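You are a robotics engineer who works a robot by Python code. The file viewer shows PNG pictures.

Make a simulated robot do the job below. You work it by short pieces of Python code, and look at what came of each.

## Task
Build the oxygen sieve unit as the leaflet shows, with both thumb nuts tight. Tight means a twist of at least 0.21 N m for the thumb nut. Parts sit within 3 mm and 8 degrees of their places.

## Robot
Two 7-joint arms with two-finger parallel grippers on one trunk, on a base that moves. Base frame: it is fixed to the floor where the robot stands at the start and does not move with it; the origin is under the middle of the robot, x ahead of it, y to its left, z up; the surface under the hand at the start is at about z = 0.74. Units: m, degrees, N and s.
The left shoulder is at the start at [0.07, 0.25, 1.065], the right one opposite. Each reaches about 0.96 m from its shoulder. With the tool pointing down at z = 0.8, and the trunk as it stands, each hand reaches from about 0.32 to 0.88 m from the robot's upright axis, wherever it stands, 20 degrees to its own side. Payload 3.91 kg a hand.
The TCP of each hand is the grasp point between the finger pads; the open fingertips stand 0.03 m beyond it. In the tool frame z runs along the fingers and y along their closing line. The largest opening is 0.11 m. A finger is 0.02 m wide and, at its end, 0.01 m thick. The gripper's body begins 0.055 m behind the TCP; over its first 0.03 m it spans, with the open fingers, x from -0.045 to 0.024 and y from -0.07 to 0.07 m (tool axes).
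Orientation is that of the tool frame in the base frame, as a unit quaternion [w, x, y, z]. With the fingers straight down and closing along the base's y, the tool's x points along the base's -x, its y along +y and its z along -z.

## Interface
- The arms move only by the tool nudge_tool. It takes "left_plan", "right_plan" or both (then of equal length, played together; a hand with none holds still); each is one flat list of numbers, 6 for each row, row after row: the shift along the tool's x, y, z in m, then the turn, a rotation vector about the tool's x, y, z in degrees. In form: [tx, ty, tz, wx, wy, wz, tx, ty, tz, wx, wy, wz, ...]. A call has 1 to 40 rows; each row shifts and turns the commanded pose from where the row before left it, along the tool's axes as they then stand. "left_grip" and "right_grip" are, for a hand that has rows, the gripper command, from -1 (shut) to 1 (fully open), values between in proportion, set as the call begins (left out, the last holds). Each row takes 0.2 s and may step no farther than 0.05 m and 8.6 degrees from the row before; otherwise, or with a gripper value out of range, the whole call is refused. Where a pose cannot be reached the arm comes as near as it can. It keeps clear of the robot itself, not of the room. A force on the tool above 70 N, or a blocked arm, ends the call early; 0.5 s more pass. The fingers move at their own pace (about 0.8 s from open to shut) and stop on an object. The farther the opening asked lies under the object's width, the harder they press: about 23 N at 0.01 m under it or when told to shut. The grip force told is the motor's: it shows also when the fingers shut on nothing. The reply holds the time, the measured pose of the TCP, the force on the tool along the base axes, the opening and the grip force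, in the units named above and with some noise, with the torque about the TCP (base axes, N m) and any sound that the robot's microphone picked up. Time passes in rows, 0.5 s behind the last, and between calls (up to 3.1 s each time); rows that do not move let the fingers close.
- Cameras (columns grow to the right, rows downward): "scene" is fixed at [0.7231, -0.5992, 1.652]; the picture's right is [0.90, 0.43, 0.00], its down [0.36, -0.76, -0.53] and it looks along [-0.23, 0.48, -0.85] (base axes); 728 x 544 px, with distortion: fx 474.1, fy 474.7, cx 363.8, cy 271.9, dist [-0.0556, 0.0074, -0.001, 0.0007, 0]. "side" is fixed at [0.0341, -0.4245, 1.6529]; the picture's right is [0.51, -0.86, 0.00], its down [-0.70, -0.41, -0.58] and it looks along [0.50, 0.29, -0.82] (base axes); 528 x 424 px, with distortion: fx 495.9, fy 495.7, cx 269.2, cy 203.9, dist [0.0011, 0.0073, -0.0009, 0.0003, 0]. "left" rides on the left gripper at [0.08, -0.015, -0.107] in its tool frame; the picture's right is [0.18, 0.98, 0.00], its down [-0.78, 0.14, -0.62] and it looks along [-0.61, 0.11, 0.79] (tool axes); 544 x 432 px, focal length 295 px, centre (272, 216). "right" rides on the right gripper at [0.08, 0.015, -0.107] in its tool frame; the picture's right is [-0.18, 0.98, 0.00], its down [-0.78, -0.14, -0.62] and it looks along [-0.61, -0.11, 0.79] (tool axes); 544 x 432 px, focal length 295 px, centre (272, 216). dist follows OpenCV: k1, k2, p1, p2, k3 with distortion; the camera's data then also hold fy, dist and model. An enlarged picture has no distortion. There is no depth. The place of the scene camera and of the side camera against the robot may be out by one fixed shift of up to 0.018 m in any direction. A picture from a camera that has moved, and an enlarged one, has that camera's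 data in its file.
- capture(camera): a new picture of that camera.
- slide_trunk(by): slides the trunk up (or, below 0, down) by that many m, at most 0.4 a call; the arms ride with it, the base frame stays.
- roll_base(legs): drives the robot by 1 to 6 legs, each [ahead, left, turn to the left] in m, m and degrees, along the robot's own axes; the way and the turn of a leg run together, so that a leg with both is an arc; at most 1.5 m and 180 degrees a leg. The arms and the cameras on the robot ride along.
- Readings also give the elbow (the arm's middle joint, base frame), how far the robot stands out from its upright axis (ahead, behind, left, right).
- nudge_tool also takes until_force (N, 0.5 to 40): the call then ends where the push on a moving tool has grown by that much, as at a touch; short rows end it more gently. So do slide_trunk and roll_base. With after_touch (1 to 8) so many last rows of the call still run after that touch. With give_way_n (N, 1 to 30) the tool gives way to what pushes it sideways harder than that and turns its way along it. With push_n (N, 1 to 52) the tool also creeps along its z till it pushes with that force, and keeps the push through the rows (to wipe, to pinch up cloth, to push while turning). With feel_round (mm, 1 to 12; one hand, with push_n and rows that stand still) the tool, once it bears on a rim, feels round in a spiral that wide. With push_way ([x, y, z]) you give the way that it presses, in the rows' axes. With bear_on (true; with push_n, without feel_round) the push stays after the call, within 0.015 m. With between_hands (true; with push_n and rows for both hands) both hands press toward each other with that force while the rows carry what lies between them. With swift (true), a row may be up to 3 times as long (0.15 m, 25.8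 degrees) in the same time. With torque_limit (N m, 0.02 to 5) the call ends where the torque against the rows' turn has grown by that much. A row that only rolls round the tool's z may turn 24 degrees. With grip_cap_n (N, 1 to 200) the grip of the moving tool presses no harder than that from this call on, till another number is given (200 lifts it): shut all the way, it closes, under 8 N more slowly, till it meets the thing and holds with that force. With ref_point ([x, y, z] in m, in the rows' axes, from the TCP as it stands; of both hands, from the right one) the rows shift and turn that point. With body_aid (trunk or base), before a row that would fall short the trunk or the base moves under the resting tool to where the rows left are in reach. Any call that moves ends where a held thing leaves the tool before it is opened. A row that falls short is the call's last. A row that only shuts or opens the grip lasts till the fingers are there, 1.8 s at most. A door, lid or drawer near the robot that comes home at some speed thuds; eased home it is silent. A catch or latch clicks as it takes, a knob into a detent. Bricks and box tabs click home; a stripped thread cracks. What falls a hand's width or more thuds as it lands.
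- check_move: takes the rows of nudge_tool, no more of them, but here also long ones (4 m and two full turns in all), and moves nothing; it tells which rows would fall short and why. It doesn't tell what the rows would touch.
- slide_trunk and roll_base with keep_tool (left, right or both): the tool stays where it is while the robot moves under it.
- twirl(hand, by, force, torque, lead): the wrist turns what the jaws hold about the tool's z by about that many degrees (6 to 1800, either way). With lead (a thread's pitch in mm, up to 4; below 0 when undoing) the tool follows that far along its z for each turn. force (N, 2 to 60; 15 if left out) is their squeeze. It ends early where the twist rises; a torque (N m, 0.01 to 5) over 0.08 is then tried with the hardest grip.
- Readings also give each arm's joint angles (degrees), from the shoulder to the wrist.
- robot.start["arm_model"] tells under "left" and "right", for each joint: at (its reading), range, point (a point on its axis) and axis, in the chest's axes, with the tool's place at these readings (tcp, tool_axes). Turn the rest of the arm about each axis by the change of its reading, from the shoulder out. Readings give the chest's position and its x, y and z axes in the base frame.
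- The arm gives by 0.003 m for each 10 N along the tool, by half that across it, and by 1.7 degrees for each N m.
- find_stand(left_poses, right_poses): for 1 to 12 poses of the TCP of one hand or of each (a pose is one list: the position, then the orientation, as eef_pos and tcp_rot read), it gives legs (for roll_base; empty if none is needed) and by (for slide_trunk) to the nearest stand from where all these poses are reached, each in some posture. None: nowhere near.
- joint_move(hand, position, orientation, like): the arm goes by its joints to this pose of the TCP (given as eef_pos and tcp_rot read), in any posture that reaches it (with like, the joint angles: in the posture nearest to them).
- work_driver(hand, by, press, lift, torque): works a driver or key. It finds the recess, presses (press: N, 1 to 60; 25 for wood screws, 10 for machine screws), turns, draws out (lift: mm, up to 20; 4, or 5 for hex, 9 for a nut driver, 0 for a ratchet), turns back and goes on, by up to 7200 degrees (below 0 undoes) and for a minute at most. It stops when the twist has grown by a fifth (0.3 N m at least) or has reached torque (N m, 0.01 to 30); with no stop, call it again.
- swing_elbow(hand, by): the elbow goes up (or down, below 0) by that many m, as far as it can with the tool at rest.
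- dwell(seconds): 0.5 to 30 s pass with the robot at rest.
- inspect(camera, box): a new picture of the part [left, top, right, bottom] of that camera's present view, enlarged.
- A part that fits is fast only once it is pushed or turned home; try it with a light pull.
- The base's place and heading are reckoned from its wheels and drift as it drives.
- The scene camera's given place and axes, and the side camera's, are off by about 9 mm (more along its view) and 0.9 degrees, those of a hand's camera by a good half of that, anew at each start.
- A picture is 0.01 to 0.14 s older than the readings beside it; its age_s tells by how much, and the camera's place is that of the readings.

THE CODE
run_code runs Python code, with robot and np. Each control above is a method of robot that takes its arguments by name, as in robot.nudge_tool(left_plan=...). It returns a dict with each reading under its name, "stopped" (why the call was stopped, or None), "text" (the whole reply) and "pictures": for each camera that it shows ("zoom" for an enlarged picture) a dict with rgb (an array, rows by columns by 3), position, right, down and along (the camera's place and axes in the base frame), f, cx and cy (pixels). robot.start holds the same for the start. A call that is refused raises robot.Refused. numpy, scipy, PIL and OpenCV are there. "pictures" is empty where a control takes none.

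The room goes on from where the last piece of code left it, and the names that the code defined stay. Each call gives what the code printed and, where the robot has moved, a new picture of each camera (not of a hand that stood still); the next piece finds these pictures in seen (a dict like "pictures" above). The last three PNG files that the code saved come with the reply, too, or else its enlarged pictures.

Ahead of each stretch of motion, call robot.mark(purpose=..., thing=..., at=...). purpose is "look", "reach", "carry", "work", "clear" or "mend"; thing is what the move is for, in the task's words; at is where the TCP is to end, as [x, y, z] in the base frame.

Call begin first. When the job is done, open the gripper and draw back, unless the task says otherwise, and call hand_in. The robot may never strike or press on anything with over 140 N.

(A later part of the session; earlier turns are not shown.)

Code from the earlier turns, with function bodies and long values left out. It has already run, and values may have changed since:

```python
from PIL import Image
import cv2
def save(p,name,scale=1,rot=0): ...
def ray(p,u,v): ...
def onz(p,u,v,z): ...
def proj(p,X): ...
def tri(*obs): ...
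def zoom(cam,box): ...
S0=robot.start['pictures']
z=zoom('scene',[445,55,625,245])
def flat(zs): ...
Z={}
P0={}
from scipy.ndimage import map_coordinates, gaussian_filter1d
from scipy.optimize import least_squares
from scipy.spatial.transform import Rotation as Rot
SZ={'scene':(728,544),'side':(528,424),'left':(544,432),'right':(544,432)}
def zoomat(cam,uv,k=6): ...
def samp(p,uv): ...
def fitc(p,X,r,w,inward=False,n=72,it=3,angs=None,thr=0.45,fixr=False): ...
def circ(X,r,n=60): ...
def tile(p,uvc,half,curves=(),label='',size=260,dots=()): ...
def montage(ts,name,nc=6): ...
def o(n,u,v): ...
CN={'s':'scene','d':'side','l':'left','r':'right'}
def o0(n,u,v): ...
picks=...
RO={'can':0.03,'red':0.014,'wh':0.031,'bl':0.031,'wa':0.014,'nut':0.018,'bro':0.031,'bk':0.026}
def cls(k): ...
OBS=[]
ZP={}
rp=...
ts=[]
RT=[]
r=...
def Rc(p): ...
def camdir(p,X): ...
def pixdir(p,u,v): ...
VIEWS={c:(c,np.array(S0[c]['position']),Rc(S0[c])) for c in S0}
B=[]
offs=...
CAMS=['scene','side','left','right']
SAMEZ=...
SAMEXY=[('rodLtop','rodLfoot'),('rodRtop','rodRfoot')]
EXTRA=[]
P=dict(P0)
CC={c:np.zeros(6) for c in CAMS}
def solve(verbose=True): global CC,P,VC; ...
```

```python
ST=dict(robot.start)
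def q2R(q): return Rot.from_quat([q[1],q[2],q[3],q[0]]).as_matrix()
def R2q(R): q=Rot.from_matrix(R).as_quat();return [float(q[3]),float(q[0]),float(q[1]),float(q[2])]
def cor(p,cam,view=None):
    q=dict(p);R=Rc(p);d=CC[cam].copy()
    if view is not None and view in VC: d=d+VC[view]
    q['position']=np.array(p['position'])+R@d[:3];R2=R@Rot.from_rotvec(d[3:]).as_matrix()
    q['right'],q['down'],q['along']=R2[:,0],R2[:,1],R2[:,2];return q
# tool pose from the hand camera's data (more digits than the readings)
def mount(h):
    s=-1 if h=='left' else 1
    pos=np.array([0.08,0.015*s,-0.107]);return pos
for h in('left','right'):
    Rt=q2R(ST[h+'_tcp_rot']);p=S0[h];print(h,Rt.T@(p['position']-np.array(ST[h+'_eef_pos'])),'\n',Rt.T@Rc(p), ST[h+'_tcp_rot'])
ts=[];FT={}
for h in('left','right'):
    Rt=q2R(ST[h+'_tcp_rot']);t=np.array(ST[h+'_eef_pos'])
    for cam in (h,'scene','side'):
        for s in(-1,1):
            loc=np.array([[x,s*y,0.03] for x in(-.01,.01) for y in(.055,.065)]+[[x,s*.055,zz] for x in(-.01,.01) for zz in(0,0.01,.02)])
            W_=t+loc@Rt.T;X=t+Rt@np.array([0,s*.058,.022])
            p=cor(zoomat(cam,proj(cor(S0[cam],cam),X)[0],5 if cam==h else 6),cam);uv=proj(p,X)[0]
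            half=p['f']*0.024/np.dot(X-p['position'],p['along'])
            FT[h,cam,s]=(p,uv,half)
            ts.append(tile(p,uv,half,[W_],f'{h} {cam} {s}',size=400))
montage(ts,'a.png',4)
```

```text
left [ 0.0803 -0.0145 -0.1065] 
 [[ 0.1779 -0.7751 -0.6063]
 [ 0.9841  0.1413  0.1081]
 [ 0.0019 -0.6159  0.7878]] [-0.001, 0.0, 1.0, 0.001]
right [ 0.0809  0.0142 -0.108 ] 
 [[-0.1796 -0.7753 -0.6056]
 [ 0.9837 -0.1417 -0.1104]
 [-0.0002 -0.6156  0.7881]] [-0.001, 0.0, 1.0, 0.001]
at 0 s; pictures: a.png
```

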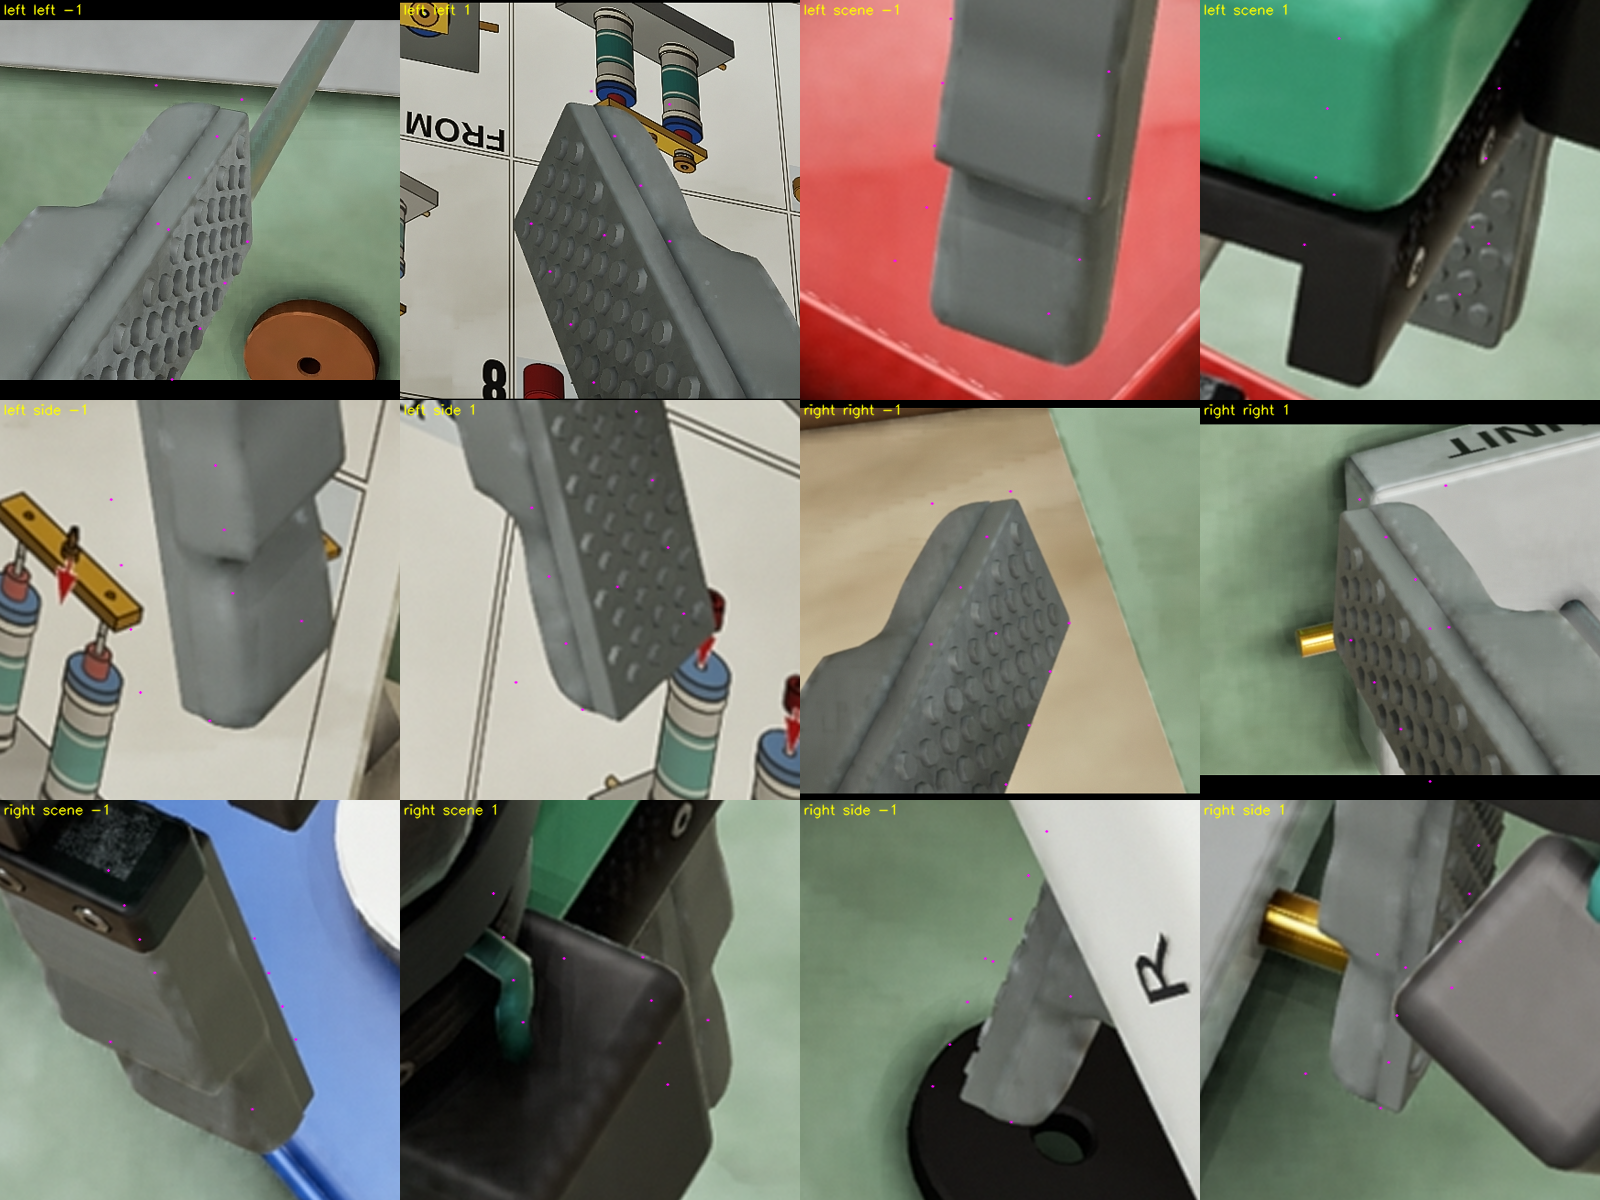

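```python
def mk_mount(h):
    s=-1 if h=='left' else 1
    al=np.array([-0.606,-0.1092*s,0.788]);al/=np.linalg.norm(al)
    ri=np.cross(al,[0,0,1.]);ri/=np.linalg.norm(ri);ri*=np.sign(ri[1])
    return np.array([0.0804,0.0146*s,-0.1072]),np.stack([ri,np.cross(al,ri),al],1)
MT={h:mk_mount(h) for h in('left','right')}
print(MT)
def toolpose(p,h):
    R=Rc(p)@MT[h][1].T;return np.array(p['position'])-R@MT[h][0],R
POSES={h+'0':(h,)+toolpose(S0[h],h) for h in('left','right')}
# obs: point, cam, cam pose id, point pose id, xy, sigma
OB=[(k,c,(c+'0' if c in('left','right') else None),None,xy,s) for k,c,xy,s in B]
PRI={}
fo=[('left','left',-1,1,247,112),('left','left',-1,-1,252,243),('left','left',1,1,168,103),('left','left',1,-1,114,226),('left','scene',1,-1,298,348),('left','side',1,1,218,321),('left','side',1,-1,316,230),
('right','right',-1,1,216,99),('right','right',-1,-1,269,222),('right','right',1,1,141,114),('right','right',1,-1,134,248),('right','side',1,1,199,312),('right','side',-1,1,160,298),('right','scene',-1,-1,313,293)]
for h,cam,s,sx,u,v in fo:
    p,uv,half=FT[h,cam,s];q=uv+(np.array([u,v])-200)*half/200
    n='f%+d%+d'%(sx,s);P[n]=np.array([sx*0.01,s*0.055,0.03])
    OB.append((n,cam,h+'0' if cam==h else None,h+'0',pixdir(p,*q),0.0004/(0.17 if cam==h else 0.8)))
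def fing(G,cc):
    a,b,c,d=G('f+1+1'),G('f+1-1'),G('f-1+1'),G('f-1-1')
    m=(a*[1,1,1]+b*[1,-1,1]+c*[-1,1,1]+d*[-1,-1,1])/4
    return np.concatenate([(a-m)/1e-4,(b*[1,-1,1]-m)/1e-4,(c*[-1,1,1]-m)/1e-4,(d*[-1,-1,1]-m)/1e-4,(m-[0.0095,0.055,0.0297])/[0.001,0.0005,0.001]])
EXTRA=[fing];PC={}
from scipy.sparse import lil_matrix
POSESIG=np.array([.0004,.0004,.0004,.001,.001,.001])
def solve(show=()):
    global CC,PC,SD
    names=sorted({b[0] for b in OB});pl=list(POSES)
    ni={n:i for i,n in enumerate(names)};pi={v:i+1 for i,v in enumerate(pl)};pi[None]=0
    x0=np.concatenate([CC[c] for c in CAMS]+[P[n] for n in names]+[PC.get(v,np.zeros(6)) for v in pl])
    bi=np.array([ni[b[0]] for b in OB]);bc=np.array([CAMS.index(b[1]) for b in OB]);bcp=np.array([pi[b[2]] for b in OB]);bpp=np.array([pi[b[3]] for b in OB])
    bxy=np.array([b[4] for b in OB]);bs=np.array([b[5] for b in OB])
    cpos=np.array([S0['scene']['position'],S0['side']['position'],MT['left'][0],MT['right'][0]]);cR=np.array([Rc(S0['scene']),Rc(S0['side']),MT['left'][1],MT['right'][1]])
    ppos=np.array([np.zeros(3)]+[POSES[v][1] for v in pl]);pR=np.array([np.eye(3)]+[POSES[v][2] for v in pl])
    def unpack(x): return x[:24].reshape(4,6),x[24:24+3*len(names)].reshape(-1,3),x[24+3*len(names):].reshape(-1,6)
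    mv=lambda R,v:np.einsum('nij,nj->ni',R,v);mtv=lambda R,v:np.einsum('nji,nj->ni',R,v)
    def f(x,parts=False):
        cc,pt,vv=unpack(x);v2=np.vstack([np.zeros(6),vv])
        cp=cpos+mv(cR,cc[:,:3]);cr=cR@Rot.from_rotvec(cc[:,3:]).as_matrix()
        pp=ppos+v2[:,:3];pr=Rot.from_rotvec(v2[:,3:]).as_matrix()@pR
        Wd=pp[bpp]+mv(pr[bpp],pt[bi]);L=mtv(pr[bcp],Wd-pp[bcp]);c=mtv(cr[bc],L-cp[bc]);e=(c[:,:2]/c[:,2:]-bxy)
        if parts: return e*c[:,2:]
        e=e/bs[:,None]; e=e/np.sqrt(np.sqrt(1+(e/2.5)**2))
        rs=[e.ravel(),(cc[:2]/[.011,.011,.013,.01,.01,.01]).ravel(),(cc[2:]/[.003,.003,.004,.006,.006,.006]).ravel(),(vv/POSESIG).ravel()]
        G=lambda n:pt[ni[n]]
        rs.append([(G(a)[2]-G(b)[2])/0.0002 for a,b in SAMEZ if a in ni and b in ni])
        for a,b in SAMEXY:
            if a in ni and b in ni: rs.append((G(a)-G(b))[:2]/0.0002)
        for n,(m,sg) in PRI.items():
            if n in ni: rs.append((G(n)-m)/sg)
        for g in EXTRA: rs.append(np.atleast_1d(g(G,cc)))
        return np.concatenate(rs)
    s=least_squares(f,x0,x_scale=0.001,method='lm' )
    cc,pt,vv=unpack(s.x);CC={c:cc[i] for i,c in enumerate(CAMS)};PC={v:vv[i] for i,v in enumerate(pl)}
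    sd=np.sqrt(np.diag(np.linalg.pinv(s.jac.T@s.jac)));SD={}
    for n in names:P[n]=pt[ni[n]].copy();SD[n]=sd[24+3*ni[n]:27+3*ni[n]]
    e=f(s.x,True)*1000
    print('cost %.1f n %d rms mm %.3f'%(s.cost,len(OB),np.sqrt((e**2).mean())))
    if show=='all':
        for i,c in enumerate(CAMS):print(c,CC[c][:3]*1000,np.degrees(CC[c][3:]),'sd',sd[6*i:6*i+3]*1000)
    for n in (names if show=='all' else show):print(n,P[n],(SD[n]*1000).round(1))
    for b,ee in zip(OB,e):
        if np.abs(ee).max()>0.8:print('  res',b[:4],ee)
VC={}
solve('all');print(PC)
```

```text
{'left': (array([ 0.0804, -0.0146, -0.1072]), array([[ 0.1773, -0.7755, -0.606 ],
       [ 0.9841,  0.1397,  0.1092],
       [-0.    , -0.6157,  0.788 ]])), 'right': (array([ 0.0804,  0.0146, -0.1072]), array([[-0.1773, -0.7755, -0.606 ],
       [ 0.9841, -0.1397, -0.1092],
       [ 0.    , -0.6157,  0.788 ]]))}
cost 21.1 n 69 rms mm 0.119
scene [  2.6132 -12.7389   7.8103] [-0.6815  0.26   -0.4087] sd [1.0484 0.9575 1.5291]
side [-8.8141 -5.7701  8.3808] [-0.2847  0.5138  0.7955] sd [1.1446 1.0791 1.5633]
left [ 1.5438  1.3216 -9.7638] [-0.0572  0.3111 -0.2049] sd [0.4028 0.6567 0.8899]
right [-2.7461 -1.7752 -3.9027] [-0.087  -0.1531 -0.4354] sd [0.3814 0.6621 0.9062]
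bkF [ 0.6095 -0.4038  0.7464] [0.6 0.6 1.3]
bkN [ 0.3113 -0.4114  0.7465] [0.6 0.6 1.2]
blL [0.4153 0.0305 0.7507] [0.5 0.7 1.3]
blR [ 0.8036 -0.2718  0.7506] [0.7 0.6 1.3]
brH1 [0.5816 0.2437 0.7526] [0.7 0.9 1.3]
brH2 [0.5759 0.1278 0.7526] [0.6 0.7 1.3]
brown [ 0.8132 -0.0576  0.75  ] [0.7 0.6 1.2]
canL [0.3184 0.0604 0.849 ] [0.6 0.7 1.1]
canR [ 0.6638 -0.3125  0.849 ] [0.6 0.5 1.1]
f+1+1 [0.0098 0.0558 0.0303] [0.2 0.2 0.9]
f+1-1 [ 0.0098 -0.0558  0.0304] [0.2 0.2 0.9]
f-1+1 [-0.0098  0.0558  0.0303] [0.2 0.2 0.9]
f-1-1 [-0.0098 -0.0558  0.0304] [0.2 0.2 0.9]
nut1 [ 0.4838 -0.0634  0.7537] [0.4 0.5 1.2]
nut2 [ 0.4447 -0.1333  0.7536] [0.4 0.5 1.2]
redF [0.7574 0.043  0.7602] [0.7 0.7 1.3]
redL [0.3235 0.1889 0.7602] [0.7 0.9 1.3]
rodLfoot [ 0.6071 -0.0253  0.7755] [0.5 0.5 1.2]
rodLtop [ 0.607  -0.0252  0.9895] [0.5 0.5 1. ]
rodRfoot [ 0.6187 -0.1408  0.7754] [0.5 0.4 1.2]
rodRtop [ 0.6187 -0.1407  0.9894] [0.4 0.4 1. ]
wa1 [ 0.3243 -0.0474  0.7469] [0.5 0.6 1.3]
wa2 [ 0.2834 -0.1533  0.7469] [0.6 0.6 1.3]
whF [ 0.7733 -0.3798  0.7499] [0.7 0.6 1.2]
whL [0.4027 0.1639 0.75  ] [0.6 0.8 1.2]
whN [ 0.4539 -0.4183  0.7499] [0.5 0.6 1.2]
whT [ 0.4004 -0.272   0.7538] [0.5 0.5 1.3]
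{'left0': array([-0.0001, -0.0001,  0.0001,  0.0002,  0.    , -0.0002]), 'right0': array([ 0.0001,  0.0001, -0.0001, -0.    , -0.0001,  0.0001])}
at 0 s; pictures: none, as the robot has not moved
```

```python
sc=cor(S0['scene'],'scene');sd_=cor(S0['side'],'side')
def zc(n,u,v):
    p,a,b=o(n,u,v);return (cor(p,CN[n[0]]),a,b)
print('base',[onz(*zc('d2',u,v),0.7755) for u,v in[(333,336),(196,549),(781,769)]],onz(*zc('s2',512,205),0.7755))
print('bridge',[onz(*zc('s1',u,v),0.7526) for u,v in[(881,184),(954,212),(815,452),(739,421)]])
zl=cor(z,'scene')
print('leaf',onz(zl,284,212,.742),onz(zl,129,511,.742),tri((zl,407,366),(sd_,231,31)),onz(zl,475,277,.742))
print('table',[onz(sc,u,v,.74) for u,v in[(163,376),(621,102),(472,540),(410,58)]])
print('bluetray',[onz(*zc('d3',u,v),0.75) for u,v in[(390,197),(600,425),(355,622),(150,372)]])
print('redtray',[onz(sd_,u,v,0.765) for u,v in[(73,136),(115,170),(67,205),(24,168)]])
print('nozzle',tri(zc('s1',858,273),(cor(S0['left'],'left'),350,107)))
print('thread end',tri(zc('s1',811,361),zc('d2',384,122)),tri(zc('s1',720,612),zc('d2',712,226)))
a=zoom('scene',[365,0,505,170]);save(a,'a.png',1.5);Z['hl']=a
a=zoom('side',[310,90,450,275]);save(a,'b.png',2);Z['hr']=a
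a=zoom('scene',[205,185,335,360]);save(a,'c.png',1.5);Z['hr2']=a
```

```text
base [array([0.6566, 0.0395, 0.7755]), array([0.5417, 0.0282, 0.7755]), array([ 0.5626, -0.2075,  0.7755])] [ 0.6832 -0.1971  0.7755]
bridge [array([0.5631, 0.2716, 0.7526]), array([0.6024, 0.2699, 0.7526]), array([0.5932, 0.1002, 0.7526]), array([0.5546, 0.1015, 0.7526])]
leaf [0.6439 0.5277 0.742 ] [0.6307 0.1106 0.742 ] (array([0.7801, 0.1015, 1.0038]), [0.0, 0.0]) [0.8363 0.5209 0.742 ]
table [array([ 0.227 , -0.4745,  0.74  ]), array([0.9184, 0.7936, 0.74  ]), array([ 0.8813, -0.4806,  0.74  ]), array([0.2725, 0.7009, 0.74  ])]
bluetray [array([ 0.4793, -0.2383,  0.75  ]), array([ 0.432 , -0.3534,  0.75  ]), array([ 0.3184, -0.3071,  0.75  ]), array([ 0.3657, -0.1921,  0.75  ])]
redtray [array([0.5194, 0.4053, 0.765 ]), array([0.487, 0.249, 0.765]), array([0.3589, 0.2764, 0.765 ]), array([0.3885, 0.4344, 0.765 ])]
nozzle (array([0.5761, 0.1808, 0.7841]), [0.0031, 0.0031])
thread end (array([ 0.6073, -0.0254,  0.9675]), [0.0001, 0.0001]) (array([ 0.6186, -0.1409,  0.9682]), [0.0003, 0.0003])
at 0 s; pictures: a.png, b.png, c.png
```

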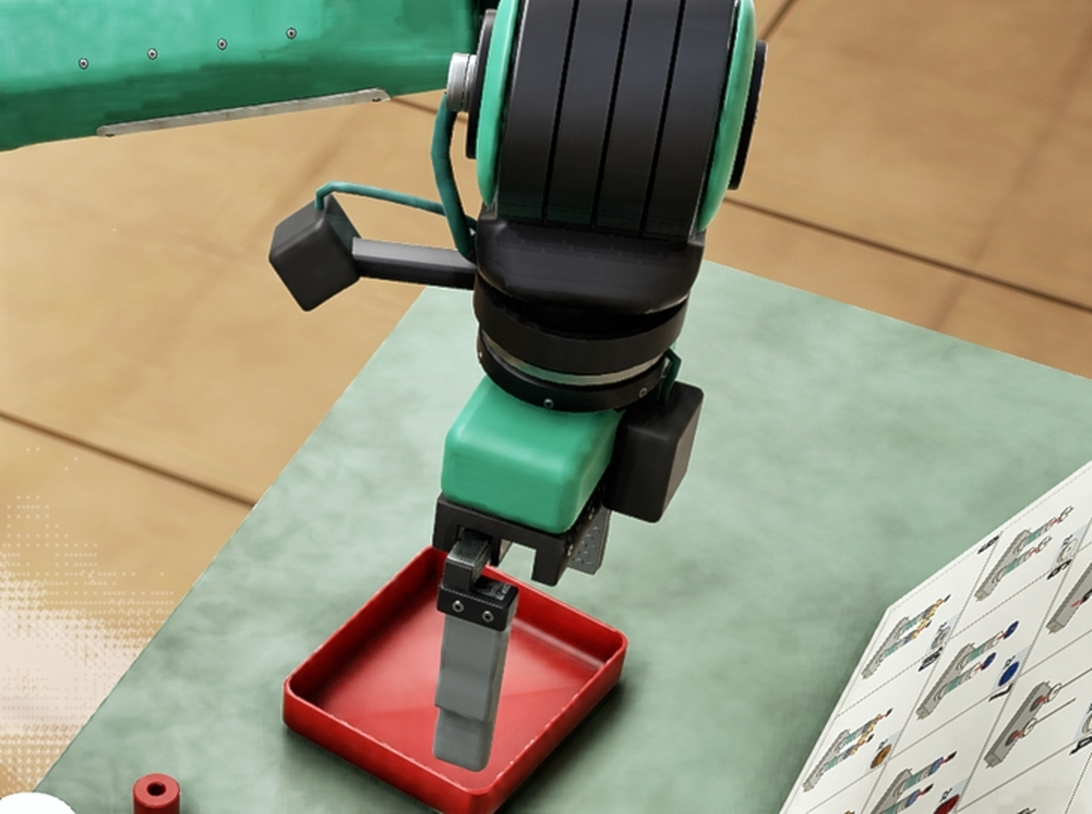

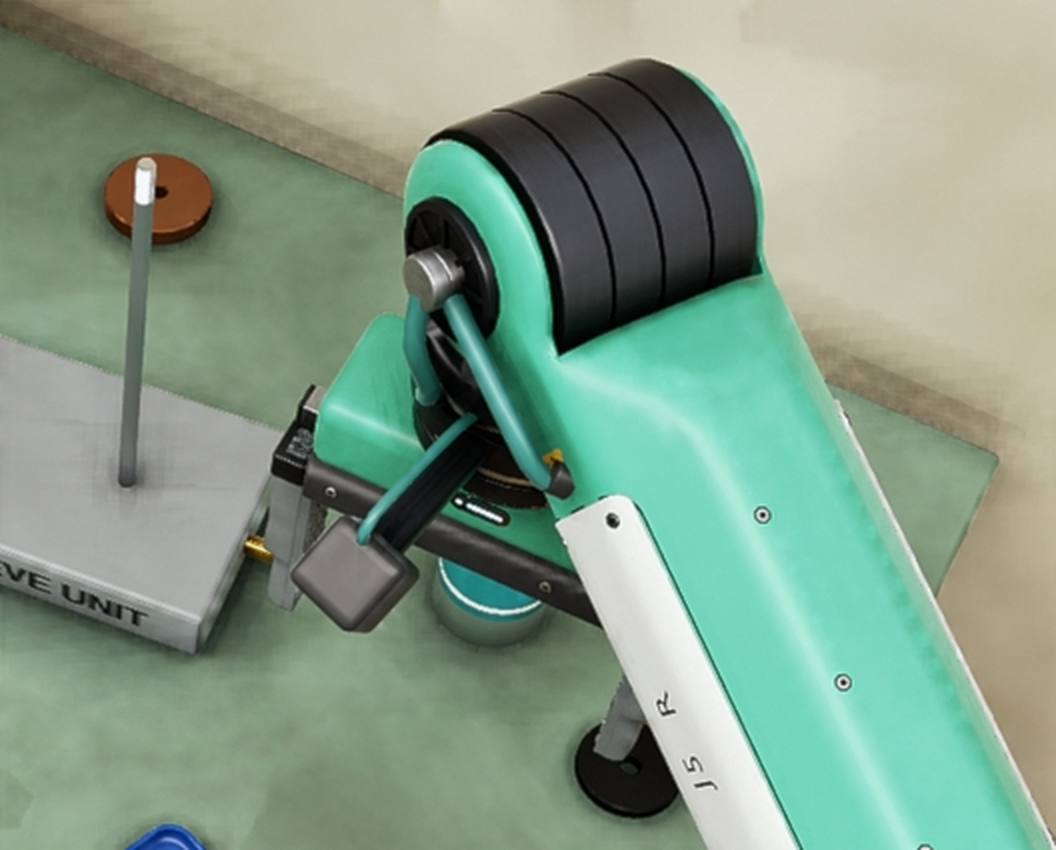

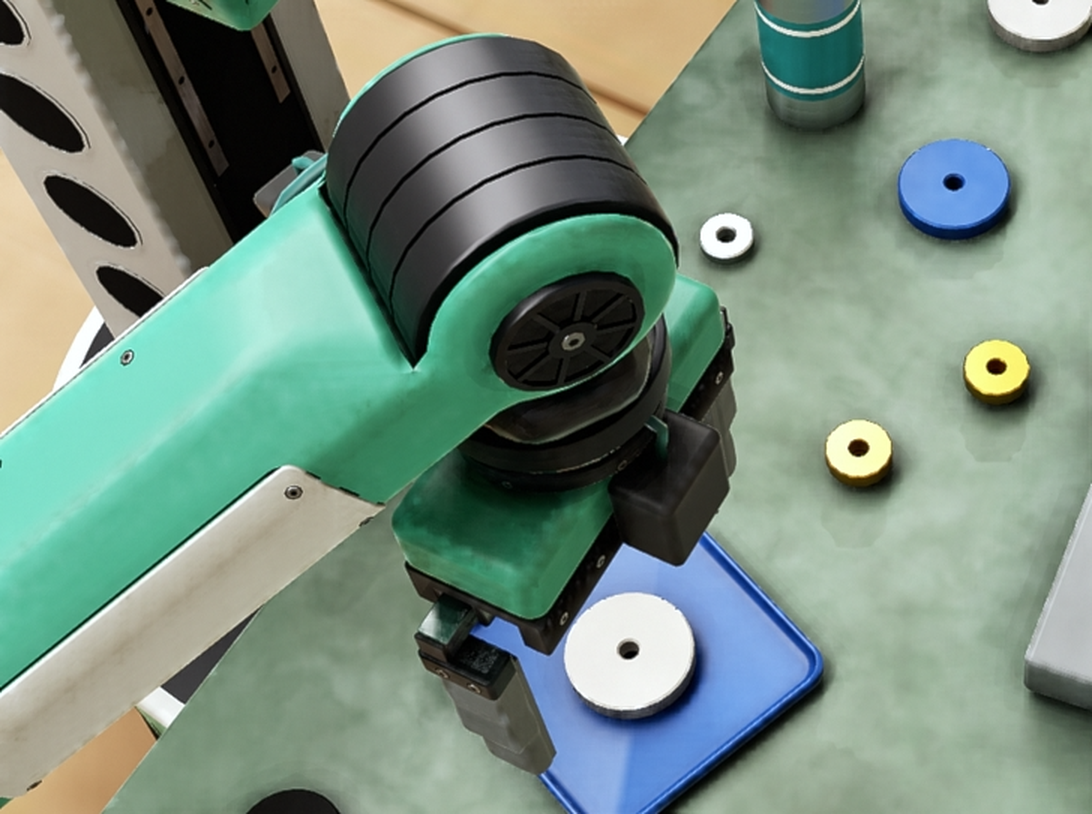

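```python
AM=robot.start['arm_model']
R0=np.diag([-1.,1,-1])
def ori(psi,th=0): return Rot.from_euler('z',psi,degrees=True).as_matrix()@Rot.from_euler('y',-th,degrees=True).as_matrix()@R0
CH=[np.array(ST['chest position']),np.array(ST['chest axes']).T]
def fk(h,q,dz=0):
    m=AM[h];R=np.eye(3);t=np.zeros(3);pts=[]
    for i in range(7):
        a=np.array(m['axis'][i]);a/=np.linalg.norm(a);p=np.array(m['point'][i]);pts.append(R@p+t)
        Ri=Rot.from_rotvec(a*np.radians(q[i]-m['at'][i])).as_matrix()
        t=t+R@(p-Ri@p);R=R@Ri
    w=lambda x:CH[0]+CH[1]@x+[0,0,dz]
    return w(R@np.array(m['tcp'])+t),CH[1]@R@np.array(m['tool_axes']).T,np.array([w(x) for x in pts])
def ik(h,t,R,q0,dz=0,w=0.0003):
    lo,hi=np.array(AM[h]['range']).T;q0=np.clip(q0,lo+.1,hi-.1)
    def f(q):
        a,b,_=fk(h,q,dz);return np.concatenate([(a-t)*10,Rot.from_matrix(b@R.T).as_rotvec()*2,(q-q0)*w])
    s=least_squares(f,q0,bounds=(lo,hi));return s.x,np.linalg.norm(s.fun[:6])
TZ=0.740;TH=42
TIP=np.array([0.0098,0,0.0303])
def tcp_for(X,psi,th,ref=None):
    R=ori(psi,th)
    if ref is None: ref=TIP if th>5 else np.array([0,0,0.0303])
    return np.array(X)-R@ref,R
def at(n,z): return np.array([P[n][0],P[n][1],z])
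keys={'right':[('bkF',.741,15,TH),('rodRtop',1.01,15,TH),('rodRtop',.777,15,TH),('bkN',.741,50,TH),('rodLtop',1.01,10,TH),('rodLtop',.777,10,TH),('whN',.741,20,TH),('canR',.81,15,TH),('rodRtop',1.08,15,TH),('whT',.745,20,TH),('whF',.741,10,TH),('whF',.741,10,0),('blR',.741,0,0),('redF',.745,30,0),('wa2',.741,0,0),('wa2',.741,50,TH),('rodRtop',1.01,0,0)],
'left':[('whL',.741,-45,TH),('rodLtop',1.01,-20,TH),('rodLtop',.783,-20,TH),('canL',.81,-50,TH),('rodLtop',1.08,-20,TH),('blL',.741,0,0),('redL',.745,0,0),('redF',.745,0,0),('brH1',.741,-90,0),('wa1',.741,0,0),('rodLtop',1.01,0,0)]}
for dz in(0,0.12):
  for h in keys:
    q=np.array(AM[h]['at'])
    for n,zz,ps,th in keys[h]:
        t,R=tcp_for(at(n,zz),ps,th);q,e=ik(h,t,R,q,dz);print(dz,h,n,zz,ps,th,q.round(0),round(e,3),fk(h,q,dz)[2][3].round(2))
```

```text
0 right bkF 0.741 15 42 [  50.   75.  -68.  111. -126.   40. -148.] 0.0 [ 0.17 -0.63  0.99]
0 right rodRtop 1.01 15 42 [  86.   43.  -66.  117. -118.   87. -125.] 0.0 [ 0.38 -0.51  1.05]
0 right rodRtop 0.777 15 42 [  64.   45.  -78.  117. -145.   69. -119.] 0.0 [ 0.34 -0.52  0.94]
0 right bkN 0.741 50 42 [  11.  116.  -67.  133. -164.  -12. -138.] 0.001 [ 0.05 -0.62  1.22]
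0 right rodLtop 1.01 10 42 [  88.   24.  -70.  113. -125.   96. -110.] 0.001 [ 0.44 -0.4   1.06]
0 right rodLtop 0.777 10 42 [  69.   27.  -85.  112. -150.   81. -104.] 0.0 [ 0.41 -0.42  0.94]
0 right whN 0.741 20 42 [  59.   97.  -90.  130. -135.   26. -142.] 0.001 [ 0.05 -0.65  1.08]
0 right canR 0.81 15 42 [  75.   64.  -85.  110. -126.   50. -138.] 0.0 [ 0.26 -0.6   1.02]
0 right rodRtop 1.08 15 42 [ 103.   43.  -76.  113. -107.   83. -124.] 0.0 [ 0.37 -0.51  1.14]
0 right whT 0.745 20 42 [  63.   83.  -99.  144. -162.   46. -113.] 0.173 [ 0.13 -0.65  1.03]
0 right whF 0.741 10 42 [  75.   54.  -91.   83. -118.   38. -148.] 0.001 [ 0.31 -0.56  1.  ]
0 right whF 0.741 10 0 [  83.   34.  -94.   50.  -90.   79. -172.] 0.081 [ 0.41 -0.46  1.02]
0 right blR 0.741 0 0 [  83.   20.  -94.   38.  -89.   81. -162.] 0.0 [ 0.45 -0.37  1.02]
0 right redF 0.745 30 0 [  83.   -9.  -95.   30.  -90.   82. -171.] 0.0 [ 0.46 -0.17  1.02]
0 right wa2 0.741 0 0 [  67.   44.  -92.  144. -111.   94.  -80.] 0.159 [ 0.35 -0.51  0.94]
0 right wa2 0.741 50 42 [  44.   76.  -94.  144. -157.   27. -144.] 0.671 [ 0.15 -0.63  0.98]
0 right rodRtop 1.01 0 0 [  97.   30.  -75.   88.  -84.  108. -120.] 0.0 [ 0.42 -0.43  1.11]
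0 left whL 0.741 -45 42 [  62.   69.  -96.  144. -152.   47. -133.] 0.001 [0.21 0.61 0.99]
0 left rodLtop 1.01 -20 42 [  95.   22.  -78.  109. -119.   85. -114.] 0.0 [0.45 0.38 1.1 ]
0 left rodLtop 0.783 -20 42 [  76.   24.  -92.  110. -145.   73. -106.] 0.0 [0.43 0.39 0.97]
0 left canL 0.81 -50 42 [  84.   44. -104.  144. -132.   57. -122.] 0.696 [0.37 0.51 1.03]
0 left rodLtop 1.08 -20 42 [ 110.   23.  -85.  105. -106.   79. -114.] 0.0 [0.42 0.39 1.2 ]
0 left blL 0.741 0 0 [  85.   24. -102.  120. -101.   80.  -83.] 0.0 [0.44 0.39 1.03]
0 left redL 0.745 0 0 [  86.   52. -108.  144. -109.   80.  -86.] 0.0 [0.33 0.55 1.04]
0 left redF 0.745 0 0 [  83.    6.  -94.   46.  -92.   82. -139.] 0.001 [0.47 0.27 1.02]
0 left brH1 0.741 -90 0 [ 117.   31. -147.  114. -109.   43. -172.] 0.784 [0.39 0.44 1.21]
0 left wa1 0.741 0 0 [ 111.   -3. -123.  123.  -89.   50.  -61.] 0.001 [0.45 0.21 1.2 ]
0 left rodLtop 1.01 0 0 [ 117.   10. -104.   78.  -63.   87. -116.] 0.0 [0.43 0.3  1.24]
0.12 right bkF 0.741 15 42 [  38.   68.  -67.  101. -139.   30. -144.] 0.0 [ 0.18 -0.61  1.06]
0.12 right rodRtop 1.01 15 42 [  68.   43.  -65.  120. -134.   82. -125.] 0.0 [ 0.36 -0.51  1.08]
0.12 right rodRtop 0.777 15 42 [  48.   41.  -75.  109. -159.   61. -121.] 0.0 [ 0.31 -0.5   0.98]
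0.12 right bkN 0.741 50 42 [  23.   98.  -84.  122. -164.   -7. -148.] 0.001 [ 0.06 -0.65  1.22]
0.12 right rodLtop 1.01 10 42 [  75.   26.  -74.  115. -139.   92. -109.] 0.0 [ 0.43 -0.41  1.09]
0.12 right rodLtop 0.777 10 42 [  57.   26.  -87.  104. -163.   73. -104.] 0.0 [ 0.38 -0.41  0.98]
0.12 right whN 0.741 20 42 [   3.   84.  -48.  118. -164.   20. -123.] 0.004 [ 0.09 -0.65  1.13]
0.12 right canR 0.81 15 42 [  39.   55.  -54.  103. -139.   50. -148.] 0.0 [ 0.23 -0.57  1.  ]
0.12 right rodRtop 1.08 15 42 [  68.   38.  -53.  119. -130.   93. -131.] 0.0 [ 0.38 -0.49  1.08]
0.12 right whT 0.745 20 42 [ -24.   50.  -16.  133. -164.   50. -152.] 0.001 [-0.02 -0.56  0.94]
0.12 right whF 0.741 10 42 [  37.   38.  -38.   72. -136.   46. -172.] 0.001 [ 0.28 -0.49  0.94]
0.12 right whF 0.741 10 0 [  75.   30.  -98.   43.  -90.   68. -172.] 0.183 [ 0.41 -0.43  1.09]
0.12 right blR 0.741 0 0 [  74.   10.  -96.   18.  -87.   72. -172.] 0.001 [ 0.45 -0.3   1.07]
0.12 right redF 0.745 30 0 [  74.  -11. -101.   23.  -90.   71. -172.] 0.138 [ 0.44 -0.15  1.08]
0.12 right wa2 0.741 0 0 [  53.   45. -100.  136. -134.   86.  -85.] 0.001 [ 0.3  -0.52  1.  ]
0.12 right wa2 0.741 50 42 [ -24.   53.  -34.  140. -164.   45. -171.] 0.002 [-0.02 -0.56  0.95]
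0.12 right rodRtop 1.01 0 0 [  71.   27.  -56.   93. -107.  115. -123.] 0.001 [ 0.42 -0.41  1.08]
0.12 left whL 0.741 -45 42 [  28.   62.  -76.  130. -164.   41. -141.] 0.001 [0.17 0.59 1.01]
0.12 left rodLtop 1.01 -20 42 [  66.   19.  -64.  112. -143.   92. -124.] 0.0 [0.42 0.36 1.04]
0.12 left rodLtop 0.783 -20 42 [  49.   21.  -76.  102. -163.   70. -121.] 0.0 [0.36 0.37 0.94]
0.12 left canL 0.81 -50 42 [  -6.   34.  -43.  144. -164.   72. -172.] 0.065 [0.05 0.46 0.85]
0.12 left rodLtop 1.08 -20 42 [  51.   -3.  -35.  111. -164.  113. -153.] 0.0 [0.39 0.22 0.95]
0.12 left blL 0.741 0 0 [  21.   12.  -49.  112. -154.  115. -122.] 0.0 [0.22 0.32 0.82]
0.12 left redL 0.745 0 0 [   4.   36.  -39.  134. -148.  110. -125.] 0.0 [0.11 0.47 0.85]
0.12 left redF 0.745 0 0 [  60.   -6.  -41.   33. -148.   87. -154.] 0.001 [0.42 0.2  1.  ]
0.12 left brH1 0.741 -90 0 [ 102.   29. -147.  104. -116.   38. -172.] 0.628 [0.42 0.43 1.24]
0.12 left wa1 0.741 0 0 [  83.    3. -121.  115. -112.   65.  -62.] 0.0 [0.47 0.25 1.12]
0.12 left rodLtop 1.01 0 0 [  99.   12.  -96.   83.  -81.   87. -110.] 0.0 [0.46 0.31 1.24]
at 0 s; pictures: none, as the robot has not moved
```

```python
def best(h,t,R,dz,q0=None):
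    lo,hi=np.array(AM[h]['range']).T
    qn=np.array([70,50,-75,110,-120,60,-125.]) if q0 is None else q0
    def f(q):
        a,b,pts=fk(h,q,dz)
        pen=np.maximum(0,20-np.minimum(q-lo,hi-q))
        return np.concatenate([(a-t)*100,Rot.from_matrix(b@R.T).as_rotvec()*20,pen*0.003,[(pts[3,2]-(1.03+dz*.7))*0.3]])
    s=least_squares(f,qn);q=s.x;return q,np.minimum(q-lo,hi-q).min(),fk(h,q,dz)[2][3]
for h,n,zz,pss,th in[('left','canL',.82,(-50,-70,-90,-110),40),('left','whL',.741,(-45,-60,-75,-90),42),('left','rodLtop',.783,(-20,-40,-60),42),('right','whT',.745,(20,50,75,90),42),('right','bkN',.741,(40,60,80),42),('right','whN',.741,(20,40,60),42),('right','rodLtop',.777,(0,15,30),42),('right','rodRtop',.777,(15,30,45),42),('right','bkF',.741,(0,15,30),42)]:
    for ps in pss:
        s=''
        for dz in(0,0.08,0.16):
            q,m,e=best(h,*tcp_for(at(n,zz),ps,th),dz);s+=' | %s m%.0f ez%.2f'%(q.round(0).astype(int),m,e[2])
        print(h,n,ps,s)
```

```text
left canL -50  | [  81   42 -104  157 -149   73 -108] m-13 ez1.01 | [  61   46 -104  150 -165   70 -117] m-6 ez1.00 | [  23   47  -77  141 -171   65 -141] m-7 ez0.96
left canL -70  | [  83   52 -103  153 -133   53 -138] m-9 ez1.03 | [  68   52 -105  147 -148   51 -142] m-3 ez1.04 | [  46   52  -95  138 -155   48 -153] m6 ez1.04
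left canL -90  | [ 111   46 -130  146 -114   25 -163] m-2 ez1.16 | [  96   45 -131  141 -134   26 -157] m3 ez1.16 | [  83   44 -130  133 -146   25 -156] m11 ez1.17
left canL -110  | [  67   52  -80  139  -87   59 -209] m-37 ez0.97 | [  87   48 -116  135  -91   35 -213] m-41 ez1.12 | [ 102   26 -150  127 -146    1 -155] m-3 ez1.28
left whL -45  | [  53   69  -86  144 -150   49 -137] m0 ez0.97 | [  17   62  -59  135 -155   47 -151] m9 ez0.95 | [   8   56  -56  125 -160   40 -156] m4 ez0.99
left whL -60  | [  83   69 -116  139 -136   32 -152] m5 ez1.04 | [  61   67 -104  132 -147   29 -153] m12 ez1.05 | [  44   62  -94  122 -153   25 -157] m11 ez1.08
left whL -75  | [ 116   54 -154  134 -128    8 -160] m-7 ez1.15 | [  95   57 -142  127 -140   11 -158] m5 ez1.15 | [  77   55 -131  118 -148    9 -157] m15 ez1.16
left whL -90  | [  49   68  -72  129  -87   49 -221] m-49 ez0.96 | [  56   65  -92  122  -89   37 -227] m-55 ez1.04 | [  91   43 -151  113 -150   -6 -155] m-4 ez1.21
left rodLtop -20  | [  85   23 -102  110 -141   67  -98] m23 ez1.03 | [  85   19 -114  105 -149   59  -88] m15 ez1.10 | [  83   13 -125   98 -156   53  -77] m8 ez1.17
left rodLtop -40  | [  85   28 -101  109 -134   51 -122] m30 ez1.03 | [  82   26 -110  104 -144   44 -114] m20 ez1.09 | [  72   24 -109   97 -153   40 -114] m11 ez1.10
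left rodLtop -60  | [  89   30 -106  105 -113   35 -154] m18 ez1.05 | [  82   29 -108  100 -121   30 -152] m20 ez1.09 | [  78   24 -116   93 -131   21 -143] m29 ez1.14
right whT 20  | [ -65  107   23  147 -174   49  -92] m-10 ez1.10 | [ -81  118   23  139 -194   51  -72] m-30 ez1.16 | [ -25   46  -17  128 -166   46 -156] m-2 ez0.96
right whT 50  | [ -42  101    6  139 -135   20 -154] m5 ez1.11 | [ -80  104   31  131 -167   16 -128] m-14 ez1.15 | [-109  108   51  121 -189   15 -111] m-43 ez1.17
right whT 75  | [  -9   73   -9  130  -87   54 -225] m-53 ez0.94 | [ -84  104   40  123  -70   19 -239] m-67 ez1.14 | [   9   70  -48  114  -89   35 -238] m-66 ez1.08
right whT 90  | [  -2   60   -7  124  -84   76 -238] m-66 ez0.86 | [  -1   62  -20  118  -86   65 -246] m-74 ez0.95 | [   2   60  -32  109  -87   58 -254] m-82 ez1.02
right bkN 40  | [  23  115  -78  137 -145   -4 -152] m7 ez1.21 | [  48  104 -105  129 -149    0 -157] m15 ez1.19 | [ 102  100 -162  120 -152    1 -160] m-15 ez1.19
right bkN 60  | [ 126  132 -135  130  -83   68 -239] m-67 ez0.90 | [ -19  108  -46  123 -152  -17 -159] m12 ez1.25 | [ -51   98  -17  114 -155  -15 -161] m9 ez1.24
right bkN 80  | [ 143  134 -142  124  -81   91 -252] m-80 ez0.84 | [ -39   47   28  117  -86   82 -261] m-89 ez0.93 | [ 145  136 -161  108  -90   77 -269] m-97 ez0.98
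right whN 20  | [  99   99 -127  130 -130   30 -151] m14 ez1.05 | [ -38   81    1  123 -144   26 -145] m20 ez1.08 | [ 153  126 -181  114 -133   35 -180] m-34 ez1.01
right whN 40  | [ 103   99 -128  122  -88   30 -205] m-33 ez1.04 | [ -45  103   -5  116 -144   -2 -143] m20 ez1.20 | [  80   80 -133  107 -145   -1 -150] m14 ez1.20
right whN 60  | [ -21   61   18  114  -85   68 -232] m-60 ez0.88 | [ -20   60    7  108  -86   59 -239] m-67 ez0.95 | [ -16   57   -3   99  -87   54 -247] m-75 ez1.01
right rodLtop 0  | [  85   22 -103  111 -142   81  -82] m22 ez1.03 | [  86   18 -116  106 -147   72  -72] m17 ez1.11 | [  85   12 -128   98 -151   65  -61] m13 ez1.18
right rodLtop 15  | [  85   28 -103  113 -143   69  -95] m21 ez1.03 | [  85   24 -116  108 -151   61  -84] m13 ez1.11 | [  84   18 -127  101 -158   55  -73] m6 ez1.17
right rodLtop 30  | [  85   33 -103  113 -140   56 -111] m24 ez1.03 | [  80   30 -109  108 -150   50 -105] m14 ez1.08 | [  72   28 -110  101 -159   46 -103] m5 ez1.10
right rodRtop 15  | [  84   45 -102  117 -143   60 -105] m21 ez1.03 | [  79   42 -109  112 -153   55  -98] m11 ez1.08 | [  71   39 -110  105 -162   51  -95] m2 ez1.11
right rodRtop 30  | [  84   49 -101  116 -135   48 -125] m28 ez1.03 | [  77   46 -105  111 -146   42 -119] m18 ez1.08 | [  61   44  -96  103 -153   40 -123] m11 ez1.08
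right rodRtop 45  | [  83   51 -100  112 -119   38 -152] m20 ez1.03 | [  79   48 -107  107 -129   30 -146] m26 ez1.09 | [  76   43 -114  100 -142   22 -134] m22 ez1.14
right bkF 0  | [  76   73  -98  114 -142   46 -116] m22 ez1.03 | [  51   69  -79  108 -152   43 -115] m12 ez1.05 | [  30   61  -60   99 -159   40 -121] m5 ez1.05
right bkF 15  | [  73   76  -95  111 -127   35 -142] m30 ez1.03 | [  67   71  -99  105 -140   27 -132] m24 ez1.09 | [  44   66  -79   96 -146   25 -135] m18 ez1.10
right bkF 30  | [ 102   74 -129  106  -97   21 -176] m-4 ez1.08 | [  96   67 -136  100 -110    9 -162] m10 ez1.15 | [  76   64 -122   91 -125    5 -152] m20 ez1.17
at 0 s; pictures: none, as the robot has not moved
```

```python
print([onz(sc,u,v,0) for u,v in[(0,97),(62,55)]])
for h,n,zz,pss,th in[('left','canL',.82,(-30,-50,-65),40),('left','whL',.741,(-20,-40,-55),42),('left','rodLtop',.783,(-10,-25,-40),42),('left','rodLtop',1.09,(-25,),42),('right','whT',.745,(10,30),42),('right','bkN',.741,(0,10,25),42),('right','whN',.741,(0,15),42),('right','rodLtop',.777,(10,20),42),('right','rodRtop',.777,(10,25),42),('right','rodRtop',1.09,(10,),42),('right','bkF',.741,(0,10),42),('right','canR',.82,(0,10),42),('right','whF',.741,(0,),42),('right','blR',.741,(0,),42)]:
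    for ps in pss:
        s=''
        for dx,dz in((.12,0),(.16,0),(.16,.06)):
            t,R=tcp_for(at(n,zz),ps,th)
            q,m,e=best(h,t+[dx,0,0],R,dz);s+=' | %s m%.0f ez%.2f'%(q.round(0).astype(int),m,e[2])
        print(h,n,ps,s)
```

```text
[array([-1.9972,  0.4733,  0.    ]), array([-1.9565,  0.9049,  0.    ])]
left canL -30  | [  84   40 -100  142 -143   76 -100] m2 ez1.03 | [  84   41  -98  136 -140   71 -105] m8 ez1.03 | [  81   40 -106  134 -150   67 -101] m10 ez1.07
left canL -50  | [  83   48  -98  140 -134   58 -127] m4 ez1.03 | [  83   47  -96  134 -129   55 -133] m10 ez1.03 | [  80   46 -104  131 -140   50 -129] m13 ez1.07
left canL -65  | [  83   51  -96  136 -119   48 -152] m8 ez1.03 | [  91   49 -104  130 -114   42 -156] m14 ez1.06 | [  84   48 -107  127 -123   38 -153] m17 ez1.09
left whL -20  | [  77   54 -104  131 -155   60 -104] m9 ez1.00 | [  80   52 -105  125 -151   56 -106] m13 ez1.01 | [  69   51 -102  120 -159   54 -106] m5 ez1.03
left whL -40  | [  83   59 -109  127 -143   40 -128] m17 ez1.03 | [  83   56 -108  121 -137   38 -133] m23 ez1.03 | [  75   54 -107  116 -146   35 -130] m18 ez1.05
left whL -55  | [  93   58 -121  123 -124   26 -154] m18 ez1.07 | [ 100   53 -128  116 -117   20 -156] m16 ez1.10 | [  89   52 -123  112 -126   18 -153] m19 ez1.11
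left rodLtop -10  | [  85   16 -100   87 -136   63 -103] m28 ez1.03 | [  85   13 -100   78 -133   59 -108] m31 ez1.03 | [  83   11 -106   75 -135   53 -104] m29 ez1.07
left rodLtop -25  | [  85   20 -100   88 -131   52 -120] m33 ez1.03 | [  85   17 -100   79 -126   48 -126] m38 ez1.03 | [  83   15 -106   76 -129   42 -121] m35 ez1.07
left rodLtop -40  | [  85   22 -100   86 -119   42 -142] m30 ez1.03 | [  85   19 -100   77 -111   39 -151] m21 ez1.03 | [  83   17 -105   74 -114   33 -148] m24 ez1.07
left rodLtop -25  | [  83    8  -48   83 -131   95 -149] m20 ez1.03 | [  85    7  -49   74 -130   90 -153] m19 ez1.05 | [  81   10  -53   78 -131   86 -151] m21 ez1.07
right whT 10  | [  66   69  -92  132 -153   59 -109] m11 ez1.00 | [  74   66  -98  126 -150   55 -109] m14 ez1.01 | [  58   63  -88  121 -158   53 -110] m6 ez1.02
right whT 30  | [  76   74 -102  128 -139   38 -134] m16 ez1.03 | [  79   70 -102  122 -134   37 -138] m22 ez1.03 | [  71   67 -103  118 -145   33 -132] m19 ez1.06
right bkN 0  | [  96   96 -129  138 -159   46 -109] m5 ez1.05 | [ -28   79    3  133 -150   51 -121] m11 ez0.99 | [ 159  134 -173  128 -151   62 -155] m-26 ez0.86
right bkN 10  | [ 160   69 -206  136 -183   30  -77] m-59 ez1.18 | [  98   93 -127  131 -147   37 -125] m13 ez1.05 | [ -26   74   -4  126 -149   40 -137] m15 ez1.02
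right bkN 25  | [  64   99  -97  131 -129   23 -154] m13 ez1.08 | [  42   94  -72  126 -125   24 -154] m18 ez1.08 | [ 149  105 -177  122 -125   32 -169] m-30 ez1.02
right whN 0  | [  69   79  -93  119 -144   46 -116] m20 ez1.03 | [  75   74  -97  112 -141   44 -118] m23 ez1.03 | [  59   71  -86  108 -148   42 -116] m16 ez1.05
right whN 15  | [  63   81  -85  115 -128   34 -143] m29 ez1.03 | [  73   76  -94  109 -124   34 -146] m26 ez1.03 | [  68   73  -96  104 -133   28 -139] m31 ez1.07
right rodLtop 10  | [  85   22 -101   91 -136   61 -104] m28 ez1.03 | [  85   19 -101   83 -133   57 -109] m31 ez1.03 | [  83   17 -107   79 -137   51 -105] m27 ez1.07
right rodLtop 20  | [  85   25 -101   91 -133   53 -115] m31 ez1.03 | [  85   22 -101   83 -129   49 -121] m35 ez1.03 | [  83   20 -106   79 -133   44 -116] m31 ez1.07
right rodRtop 10  | [  85   36 -100   95 -135   55 -113] m29 ez1.03 | [  85   32 -100   86 -131   51 -118] m33 ez1.03 | [  82   30 -105   83 -135   46 -113] m29 ez1.07
right rodRtop 25  | [  84   39  -99   94 -125   44 -134] m38 ez1.03 | [  85   35  -99   85 -119   41 -140] m32 ez1.03 | [  82   33 -104   81 -124   35 -136] m36 ez1.07
right rodRtop 10  | [  84   26  -51   90 -127   96 -142] m19 ez1.04 | [  83   21  -46   82 -133   95 -149] m20 ez1.03 | [  80   25  -53   86 -131   88 -144] m27 ez1.07
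right bkF 0  | [  82   59 -102   92 -131   41 -125] m33 ez1.03 | [  83   54 -103   84 -125   38 -129] m39 ez1.03 | [  80   51 -107   80 -131   32 -123] m33 ez1.07
right bkF 10  | [  82   61 -101   90 -120   34 -143] m29 ez1.03 | [  83   56 -102   82 -113   32 -149] m23 ez1.03 | [  79   53 -107   77 -117   26 -145] m27 ez1.07
right canR 0  | [  83   48  -90   88 -127   54 -128] m37 ez1.03 | [  83   43  -91   79 -123   52 -132] m40 ez1.03 | [  80   42  -95   76 -127   46 -129] m37 ez1.07
right canR 10  | [  83   50  -90   87 -119   48 -142] m30 ez1.03 | [  83   45  -90   77 -115   46 -148] m24 ez1.03 | [  80   43  -94   75 -117   40 -145] m27 ez1.07
right whF 0  | [  85   34 -109   51 -100   32 -150] m22 ez1.03 | [  82   25 -104   33  -88   33 -168] m4 ez1.01 | [  74   20  -95   21  -87   31 -178] m-6 ez1.02
right blR 0  | [  86   21 -113   44 -100   33 -142] m30 ez1.03 | [  80    8 -101   15  -87   35 -170] m2 ez0.99 | [  75    4 -112    6  -71   29 -177] m-5 ez1.01
at 0 s; pictures: none, as the robot has not moved
```

```python
LOG=[]
def rep(r,hs=('left','right')):
    global ST
    ST=r;LOG.append({k:v for k,v in r.items() if k!='pictures'})
    print('t',r['time'],'stopped:',r['stopped'])
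    for h in hs: print(' ',h,r[h+'_eef_pos'],'F',r[h+'_contact_force'],'T',r[h+'_ft_torque'],'w',r[h+'_width'],'gf',r[h+'_finger_force'],'q',r[h+'_joint angles'],'elb',r[h+'_elbow'])
    ex=[l for l in r['text'].split('\n') if not l.startswith(('left_','right_','time','trunk travel','robot x','stands out','chest'))]
    print(' ',ex,'chest',r['chest position'],'base',r['robot x, y, heading'])
    return r
t,R=tcp_for(at('bkF',.741),8,TH)
robot.mark(purpose='reach',thing='black ring',at=t.tolist())
r=rep(robot.roll_base(legs=[[-0.15,0,0]]));print(r['text'])
```

```text
t 2.0 stopped: None
  left [0.4076, 0.0598, 1.0819] F [-0.9, 1.3, 0.0] T [-0.02, 0.01, -0.03] w 0.1102 gf 0.2 q [101.0, 23.4, -72.9, 94.7, -77.5, 110.3, -104.9] elb [0.295, 0.3884, 1.1409]
  right [0.3254, -0.3399, 1.0108] F [0.3, -0.7, 0.0] T [-0.01, -0.04, -0.03] w 0.1101 gf 0.0 q [80.3, 63.5, -54.8, 118.6, -80.7, 115.2, -124.2] elb [0.1191, -0.6025, 1.0451]
  [] chest [-0.1393, -0.0018, 1.0637] base [-0.1428, 0.0001, -0.6]
time: 2.0
left_eef_pos: [0.4076, 0.0598, 1.0819]
left_tcp_rot: [-0.003, 0.003, 1.0, 0.001]
left_contact_force: [-0.9, 1.3, 0.0]
left_ft_torque: [-0.02, 0.01, -0.03]
left_width: 0.1102
left_finger_force: 0.2
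left_joint angles: [101.0, 23.4, -72.9, 94.7, -77.5, 110.3, -104.9]
left_elbow: [0.295, 0.3884, 1.1409]
right_eef_pos: [0.3254, -0.3399, 1.0108]
right_tcp_rot: [-0.001, 0.003, 1.0, 0.001]
right_contact_force: [0.3, -0.7, 0.0]
right_ft_torque: [-0.01, -0.04, -0.03]
right_width: 0.1101
right_finger_force: 0.0
right_joint angles: [80.3, 63.5, -54.8, 118.6, -80.7, 115.2, -124.2]
right_elbow: [0.1191, -0.6025, 1.0451]
trunk travel left (down, up): [-0.5, 0.44]
robot x, y, heading: [-0.1428, 0.0001, -0.6]
stands out: [0.598, 0.29, 0.467, 0.685]
chest position: [-0.1393, -0.0018, 1.0637]
chest axes: [[1.0, -0.0051, -0.0042], [0.0051, 1.0, 0.0011], [0.0042, -0.0011, 1.0]]
at 2 s; pictures: scene, right, left, side
```

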